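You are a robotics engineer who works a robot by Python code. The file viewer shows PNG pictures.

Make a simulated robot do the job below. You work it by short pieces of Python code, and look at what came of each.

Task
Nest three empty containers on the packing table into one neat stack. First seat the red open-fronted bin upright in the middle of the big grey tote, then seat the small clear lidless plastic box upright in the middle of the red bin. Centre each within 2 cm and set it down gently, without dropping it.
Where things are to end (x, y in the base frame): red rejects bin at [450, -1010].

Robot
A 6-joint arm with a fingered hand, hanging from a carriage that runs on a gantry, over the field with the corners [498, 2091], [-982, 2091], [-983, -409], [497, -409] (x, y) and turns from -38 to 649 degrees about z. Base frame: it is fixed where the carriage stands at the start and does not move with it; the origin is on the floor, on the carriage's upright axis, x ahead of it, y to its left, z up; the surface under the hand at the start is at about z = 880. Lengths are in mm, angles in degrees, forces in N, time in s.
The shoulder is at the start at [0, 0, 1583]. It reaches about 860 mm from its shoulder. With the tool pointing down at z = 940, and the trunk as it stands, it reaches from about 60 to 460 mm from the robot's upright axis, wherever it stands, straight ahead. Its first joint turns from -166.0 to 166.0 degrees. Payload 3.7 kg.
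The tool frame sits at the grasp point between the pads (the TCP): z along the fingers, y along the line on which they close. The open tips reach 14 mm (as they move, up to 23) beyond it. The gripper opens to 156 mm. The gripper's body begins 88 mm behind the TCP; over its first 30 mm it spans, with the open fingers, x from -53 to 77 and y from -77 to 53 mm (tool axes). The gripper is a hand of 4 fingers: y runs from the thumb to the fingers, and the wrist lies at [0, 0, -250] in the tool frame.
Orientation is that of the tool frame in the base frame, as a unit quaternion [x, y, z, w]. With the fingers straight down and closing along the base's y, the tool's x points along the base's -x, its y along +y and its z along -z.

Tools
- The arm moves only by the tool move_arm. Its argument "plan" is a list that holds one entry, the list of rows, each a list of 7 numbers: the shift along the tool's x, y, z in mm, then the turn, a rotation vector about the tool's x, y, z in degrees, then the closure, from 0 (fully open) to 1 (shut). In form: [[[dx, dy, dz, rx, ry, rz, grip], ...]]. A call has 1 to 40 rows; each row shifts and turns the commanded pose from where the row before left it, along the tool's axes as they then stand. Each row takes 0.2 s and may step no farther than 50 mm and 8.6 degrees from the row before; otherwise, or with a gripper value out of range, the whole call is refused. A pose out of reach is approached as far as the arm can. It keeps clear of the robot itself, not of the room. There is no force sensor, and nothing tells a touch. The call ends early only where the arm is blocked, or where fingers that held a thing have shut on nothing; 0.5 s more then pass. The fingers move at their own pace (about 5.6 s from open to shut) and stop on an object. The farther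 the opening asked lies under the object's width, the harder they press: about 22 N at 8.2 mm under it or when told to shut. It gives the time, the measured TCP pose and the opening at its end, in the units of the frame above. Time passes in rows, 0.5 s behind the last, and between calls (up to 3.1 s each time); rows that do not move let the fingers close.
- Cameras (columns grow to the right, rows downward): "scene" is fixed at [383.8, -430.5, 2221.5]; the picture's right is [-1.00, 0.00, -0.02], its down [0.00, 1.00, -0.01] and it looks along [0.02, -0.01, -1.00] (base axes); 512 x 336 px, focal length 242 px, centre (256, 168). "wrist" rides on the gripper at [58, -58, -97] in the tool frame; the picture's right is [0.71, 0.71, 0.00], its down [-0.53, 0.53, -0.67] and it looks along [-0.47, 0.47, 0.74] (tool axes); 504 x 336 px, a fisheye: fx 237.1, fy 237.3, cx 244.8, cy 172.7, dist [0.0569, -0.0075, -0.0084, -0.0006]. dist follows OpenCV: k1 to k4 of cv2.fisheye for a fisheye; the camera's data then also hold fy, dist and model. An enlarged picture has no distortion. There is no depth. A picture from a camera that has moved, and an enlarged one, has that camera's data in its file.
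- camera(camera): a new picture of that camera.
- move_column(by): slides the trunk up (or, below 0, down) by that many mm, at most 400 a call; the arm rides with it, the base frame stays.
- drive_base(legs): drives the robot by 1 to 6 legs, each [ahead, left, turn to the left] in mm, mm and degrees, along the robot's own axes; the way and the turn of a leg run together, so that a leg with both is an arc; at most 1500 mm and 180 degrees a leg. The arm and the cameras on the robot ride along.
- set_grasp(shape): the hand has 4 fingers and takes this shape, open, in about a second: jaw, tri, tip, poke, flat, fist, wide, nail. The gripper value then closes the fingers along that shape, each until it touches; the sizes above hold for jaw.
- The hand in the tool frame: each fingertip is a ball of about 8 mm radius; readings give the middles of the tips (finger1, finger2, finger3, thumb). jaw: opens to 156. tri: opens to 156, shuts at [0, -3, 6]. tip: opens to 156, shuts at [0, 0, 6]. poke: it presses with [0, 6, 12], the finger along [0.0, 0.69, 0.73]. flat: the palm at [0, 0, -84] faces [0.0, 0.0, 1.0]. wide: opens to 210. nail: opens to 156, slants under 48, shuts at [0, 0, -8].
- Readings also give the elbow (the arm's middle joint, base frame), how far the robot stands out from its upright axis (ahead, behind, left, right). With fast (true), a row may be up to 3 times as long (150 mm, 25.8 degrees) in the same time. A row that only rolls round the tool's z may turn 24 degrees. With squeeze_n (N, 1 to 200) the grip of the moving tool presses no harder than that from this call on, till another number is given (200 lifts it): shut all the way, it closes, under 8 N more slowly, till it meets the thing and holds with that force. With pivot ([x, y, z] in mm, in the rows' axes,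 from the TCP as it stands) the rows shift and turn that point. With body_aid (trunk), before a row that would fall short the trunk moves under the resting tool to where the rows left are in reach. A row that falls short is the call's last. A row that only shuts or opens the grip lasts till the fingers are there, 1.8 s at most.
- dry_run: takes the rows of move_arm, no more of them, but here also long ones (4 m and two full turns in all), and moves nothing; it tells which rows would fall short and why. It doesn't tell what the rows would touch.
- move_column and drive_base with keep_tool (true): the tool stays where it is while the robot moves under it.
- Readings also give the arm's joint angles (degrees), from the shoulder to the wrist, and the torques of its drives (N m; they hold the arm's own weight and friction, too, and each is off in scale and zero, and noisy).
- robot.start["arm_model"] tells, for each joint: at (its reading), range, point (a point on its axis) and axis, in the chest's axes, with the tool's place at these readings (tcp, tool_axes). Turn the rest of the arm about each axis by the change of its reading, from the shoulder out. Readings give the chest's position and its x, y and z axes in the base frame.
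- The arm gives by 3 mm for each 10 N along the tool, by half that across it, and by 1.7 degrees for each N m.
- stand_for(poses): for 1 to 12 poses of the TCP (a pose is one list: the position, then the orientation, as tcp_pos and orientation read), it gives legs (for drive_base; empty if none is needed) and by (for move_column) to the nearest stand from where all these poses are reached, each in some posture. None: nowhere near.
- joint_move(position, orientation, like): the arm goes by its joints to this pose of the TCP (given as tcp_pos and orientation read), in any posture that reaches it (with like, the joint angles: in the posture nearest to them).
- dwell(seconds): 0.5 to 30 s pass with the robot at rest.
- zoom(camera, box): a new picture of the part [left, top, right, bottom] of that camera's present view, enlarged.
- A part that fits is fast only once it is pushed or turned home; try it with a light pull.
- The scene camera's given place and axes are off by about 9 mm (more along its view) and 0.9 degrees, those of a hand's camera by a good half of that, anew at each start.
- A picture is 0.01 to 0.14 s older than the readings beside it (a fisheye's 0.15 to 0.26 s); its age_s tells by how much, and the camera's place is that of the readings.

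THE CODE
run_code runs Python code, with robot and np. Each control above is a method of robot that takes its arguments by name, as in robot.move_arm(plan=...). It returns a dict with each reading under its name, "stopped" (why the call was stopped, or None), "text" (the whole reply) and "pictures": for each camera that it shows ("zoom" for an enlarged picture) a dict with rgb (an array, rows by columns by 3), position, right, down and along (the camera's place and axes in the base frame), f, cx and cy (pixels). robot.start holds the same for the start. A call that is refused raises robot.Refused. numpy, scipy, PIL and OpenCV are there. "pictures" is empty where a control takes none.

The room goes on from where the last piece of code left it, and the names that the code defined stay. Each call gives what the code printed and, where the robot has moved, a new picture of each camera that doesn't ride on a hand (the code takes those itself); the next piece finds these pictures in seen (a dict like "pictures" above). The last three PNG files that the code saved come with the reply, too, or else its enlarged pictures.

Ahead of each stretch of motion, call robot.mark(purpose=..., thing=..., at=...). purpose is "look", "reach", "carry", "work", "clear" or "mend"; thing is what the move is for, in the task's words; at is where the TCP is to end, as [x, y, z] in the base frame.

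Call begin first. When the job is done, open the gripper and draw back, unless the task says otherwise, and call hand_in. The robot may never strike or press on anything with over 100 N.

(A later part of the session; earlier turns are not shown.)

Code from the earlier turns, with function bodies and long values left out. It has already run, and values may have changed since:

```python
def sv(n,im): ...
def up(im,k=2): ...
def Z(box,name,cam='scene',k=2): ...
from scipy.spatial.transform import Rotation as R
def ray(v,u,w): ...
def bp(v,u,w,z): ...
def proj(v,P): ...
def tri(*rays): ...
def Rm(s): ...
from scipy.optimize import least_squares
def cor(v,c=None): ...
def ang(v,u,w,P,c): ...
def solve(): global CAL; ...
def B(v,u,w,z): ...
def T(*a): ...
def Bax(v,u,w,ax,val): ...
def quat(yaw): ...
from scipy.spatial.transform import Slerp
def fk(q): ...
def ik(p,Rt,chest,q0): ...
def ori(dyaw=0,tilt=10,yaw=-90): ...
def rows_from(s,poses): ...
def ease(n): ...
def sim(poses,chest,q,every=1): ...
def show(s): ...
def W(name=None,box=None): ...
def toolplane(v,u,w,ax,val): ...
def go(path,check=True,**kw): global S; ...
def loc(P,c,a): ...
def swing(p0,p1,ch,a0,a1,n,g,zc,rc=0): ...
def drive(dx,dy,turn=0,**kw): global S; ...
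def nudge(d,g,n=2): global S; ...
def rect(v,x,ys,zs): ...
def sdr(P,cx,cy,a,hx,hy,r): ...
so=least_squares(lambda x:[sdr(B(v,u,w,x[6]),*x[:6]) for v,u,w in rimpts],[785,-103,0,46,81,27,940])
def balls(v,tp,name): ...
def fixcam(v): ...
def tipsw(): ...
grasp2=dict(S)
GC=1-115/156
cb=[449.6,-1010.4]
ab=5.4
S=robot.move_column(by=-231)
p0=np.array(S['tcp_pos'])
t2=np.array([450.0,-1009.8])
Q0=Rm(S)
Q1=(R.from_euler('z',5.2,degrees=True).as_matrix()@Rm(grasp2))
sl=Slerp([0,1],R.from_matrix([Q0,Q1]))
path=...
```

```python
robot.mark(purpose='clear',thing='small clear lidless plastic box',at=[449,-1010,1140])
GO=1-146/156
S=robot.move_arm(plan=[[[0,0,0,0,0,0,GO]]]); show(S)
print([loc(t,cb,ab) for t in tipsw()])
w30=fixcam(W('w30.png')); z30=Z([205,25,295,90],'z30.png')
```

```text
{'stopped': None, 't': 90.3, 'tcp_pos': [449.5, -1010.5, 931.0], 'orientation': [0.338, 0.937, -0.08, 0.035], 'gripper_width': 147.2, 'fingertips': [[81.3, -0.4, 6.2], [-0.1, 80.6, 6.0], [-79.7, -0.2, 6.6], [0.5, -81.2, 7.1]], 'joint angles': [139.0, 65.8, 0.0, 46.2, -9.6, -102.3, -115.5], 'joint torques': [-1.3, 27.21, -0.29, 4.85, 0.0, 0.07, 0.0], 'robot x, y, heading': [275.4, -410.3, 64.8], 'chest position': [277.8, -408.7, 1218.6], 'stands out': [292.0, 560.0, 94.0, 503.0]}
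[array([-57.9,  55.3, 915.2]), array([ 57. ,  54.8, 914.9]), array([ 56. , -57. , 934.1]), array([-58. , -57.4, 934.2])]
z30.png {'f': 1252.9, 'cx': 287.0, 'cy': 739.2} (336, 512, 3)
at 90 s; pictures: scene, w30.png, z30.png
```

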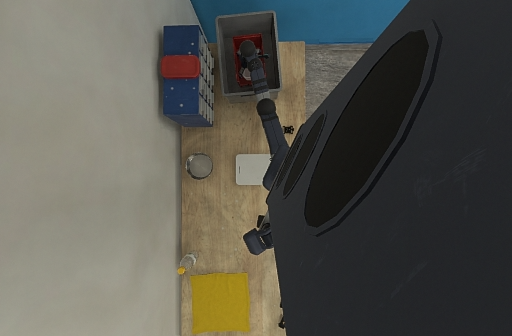

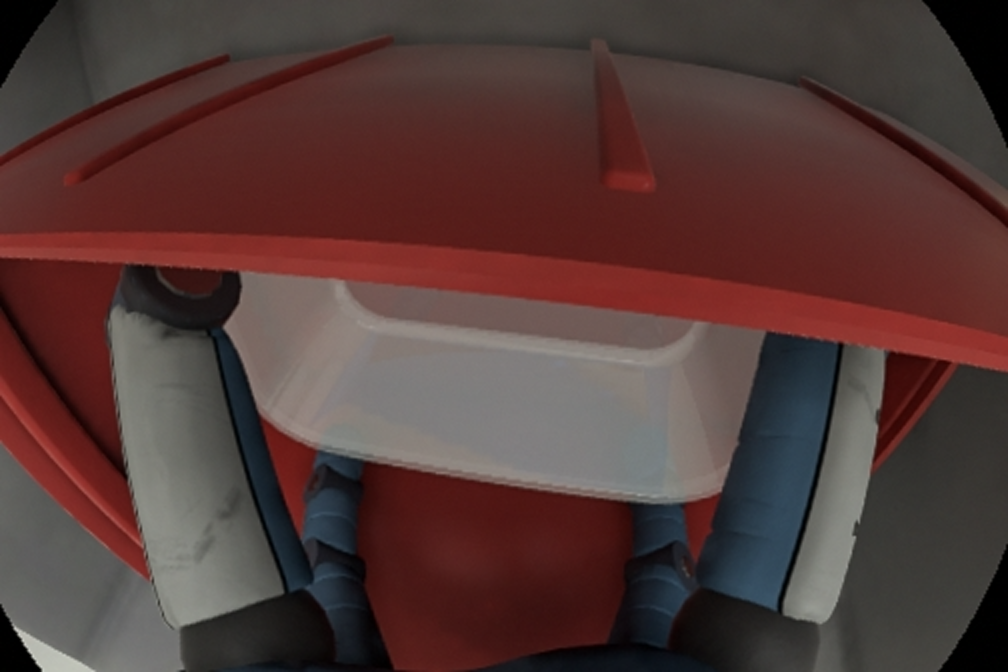

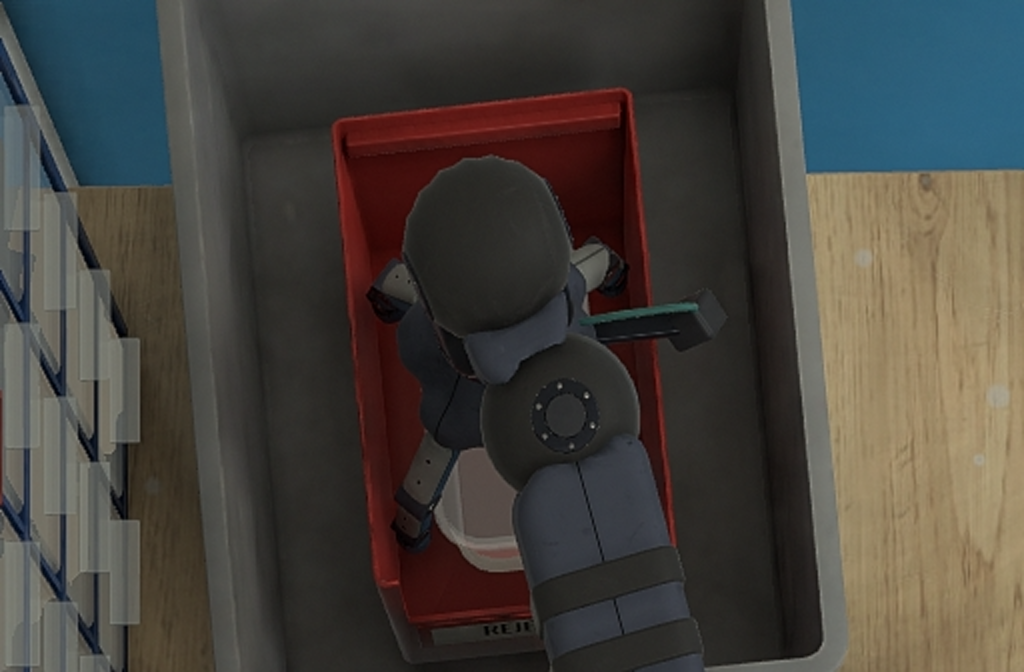

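```python
robot.mark(purpose='clear',thing='small clear lidless plastic box',at=[370,-760,1140])
S=robot.move_column(by=208); show(S)
w31=fixcam(W('w31.png')); w31a=fixcam(W('w31a.png',[135,0,395,190]))
assert S['stopped'] is None
drive(-80,250)
z32=Z([195,8,310,104],'z32.png')
```

```text
{'stopped': None, 't': 93.0, 'tcp_pos': [450.6, -1010.5, 1138.3], 'orientation': [0.339, 0.937, -0.08, 0.035], 'gripper_width': 146.4, 'fingertips': [[81.3, -0.4, 6.2], [-0.1, 80.6, 6.0], [-79.7, -0.2, 6.6], [0.5, -81.2, 7.1]], 'joint angles': [139.0, 65.9, 0.0, 45.9, -9.8, -102.1, -115.3], 'joint torques': [-0.73, 27.05, -0.24, 5.31, 0.19, -0.01, -0.06], 'robot x, y, heading': [275.4, -410.3, 64.8], 'chest position': [277.2, -409.0, 1426.8], 'stands out': [292.0, 560.0, 94.0, 503.0]}
{'stopped': None, 't': 95.0, 'tcp_pos': [369.7, -763.4, 1140.2], 'orientation': [0.339, 0.936, -0.081, 0.035], 'gripper_width': 146.4, 'fingertips': [[81.3, -0.4, 6.2], [-0.1, 80.6, 6.0], [-79.7, -0.2, 6.6], [0.5, -81.2, 7.1]], 'joint angles': [139.0, 65.8, 0.0, 46.3, -9.5, -102.4, -115.6], 'joint torques': [-1.01, 28.08, -0.17, 4.75, 0.01, 0.11, -0.05], 'robot x, y, heading': [199.1, -160.2, 64.6], 'chest position': [199.5, -161.1, 1426.6], 'stands out': [292.0, 560.0, 94.0, 503.0]}
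z32.png {'f': 848.4, 'cx': 268.2, 'cy': 560.0} (336, 512, 3)
at 95 s; pictures: scene, w31.png, w31a.png, z32.png
```

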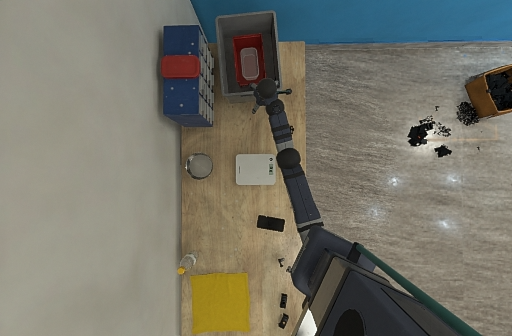

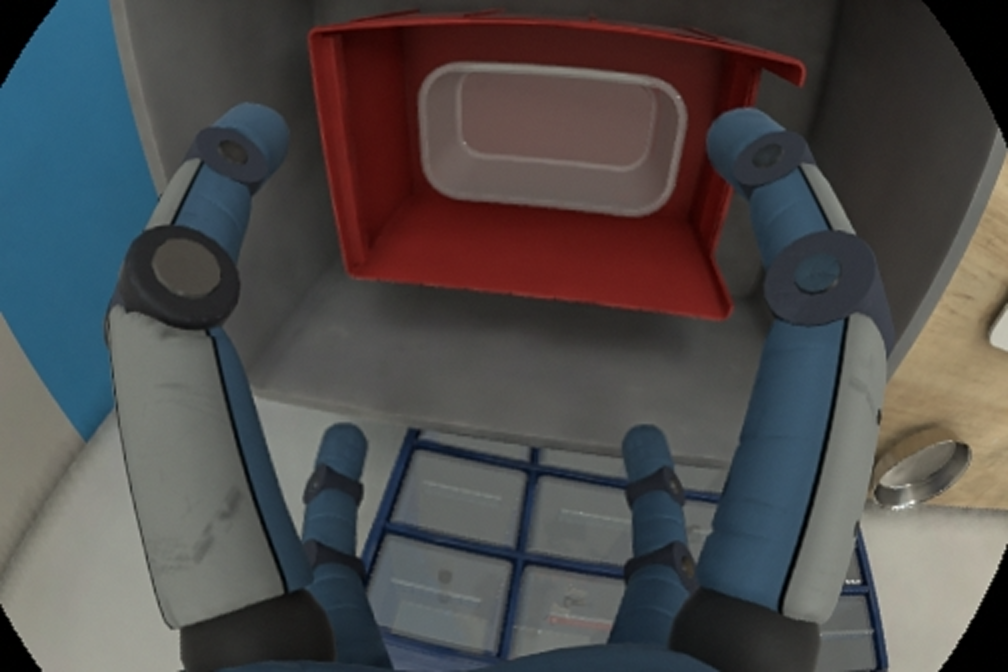

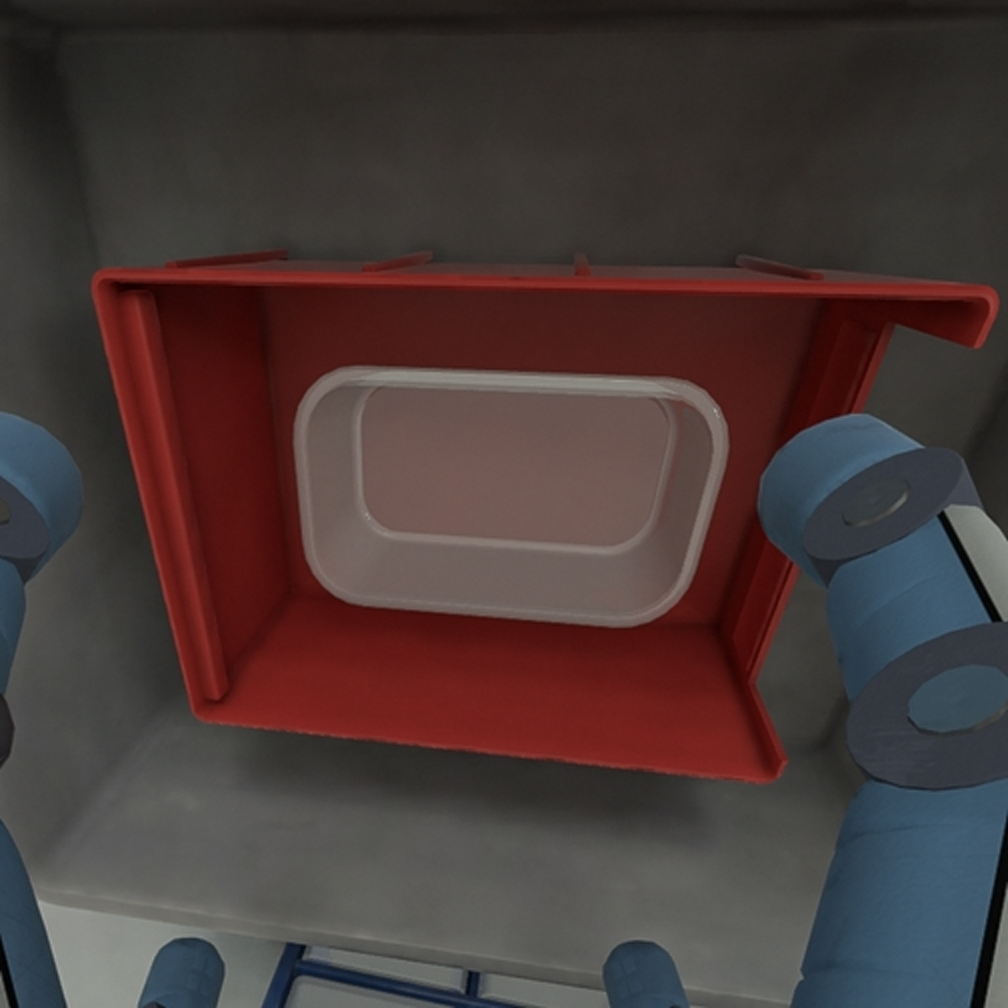

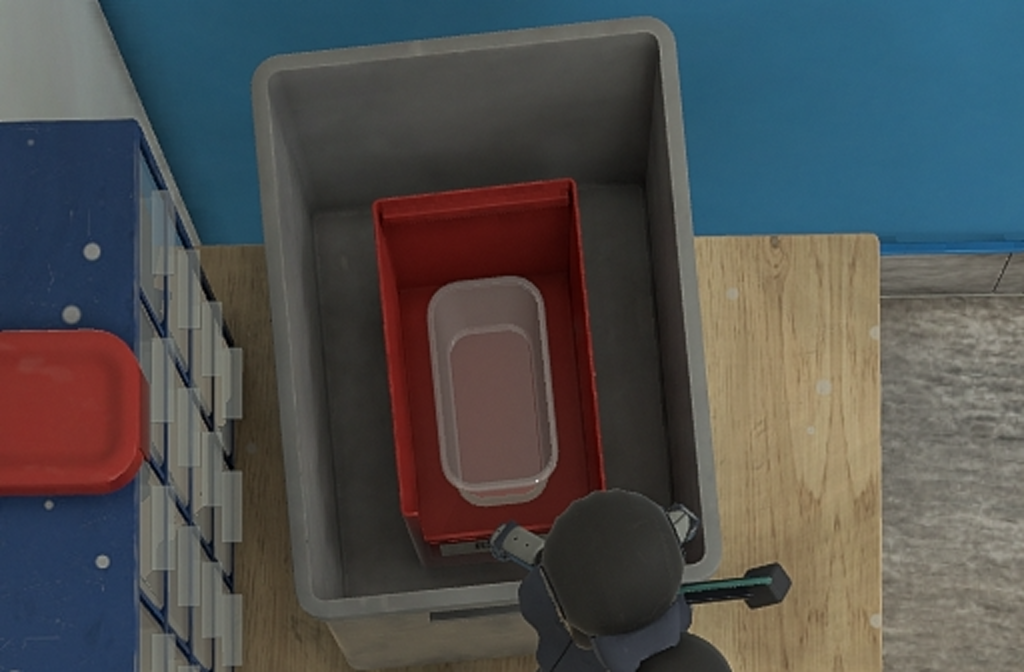

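```python
P=[B(w31a,u,w,1009.5) for u,w in [(90,267),(1004,286),(778,783),(193,720)]]; print('bin wrist',np.mean(P,0))
pts=[(w31a,u,w) for u,w in [(500,370),(294,440),(303,550),(480,617),(600,628),(705,540),(729,445),(650,376),(380,366)]]
print('box wrist',least_squares(lambda x:[sdr(B(v,u,w,947.5),x[0],x[1],x[2],*so.x[3:6]) for v,u,w in pts],[450,-1010,5]).x)
print('tote scene',np.mean([B(z32,u,w,1055) for u,w in [(249,58),(671,12),(724,578),(300,620)]],0))
print('bin scene',np.mean([B(z32,u,w,1009.5) for u,w in [(575,177),(402,516)]],0))
print('box scene',np.mean([B(z32,u,w,947.5) for u,w in [(484,278),(501,493),(433,390),(552,380)]],0))
a=robot.start['pictures']['scene']['rgb']; b=robot.camera(camera='scene')['pictures']['scene']['rgb']
sv('cmp.png',up(np.hstack([a[:,150:320],b[:,150:320]]),3))
```

```text
bin wrist [  450.4 -1008.8  1009.5]
box wrist [  451.2 -1009.8     4.8]
tote scene [  449.2 -1003.2  1055. ]
bin scene [  449.5 -1003.4  1009.5]
box scene [  450.  -1003.    947.5]
at 95 s; pictures: cmp.png
```

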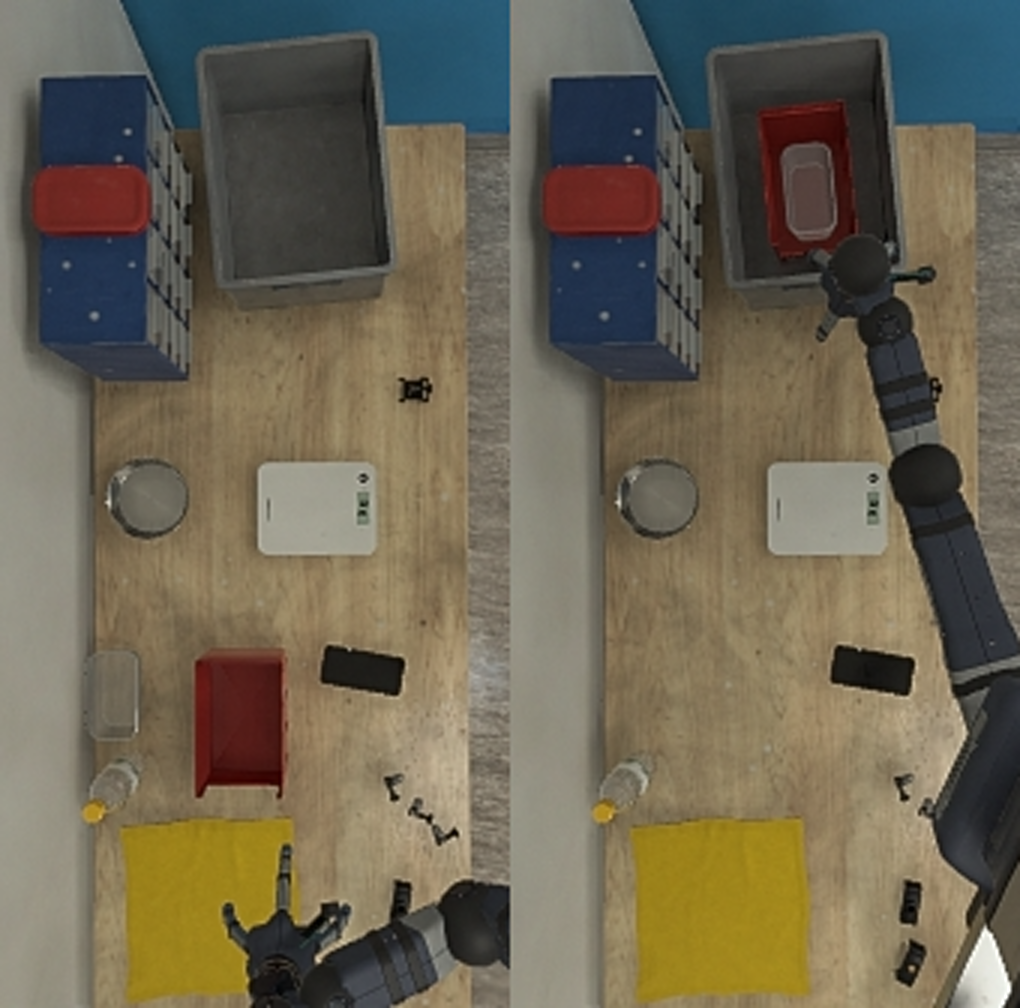

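Request:
hand_in()

```text
Handed in.
```

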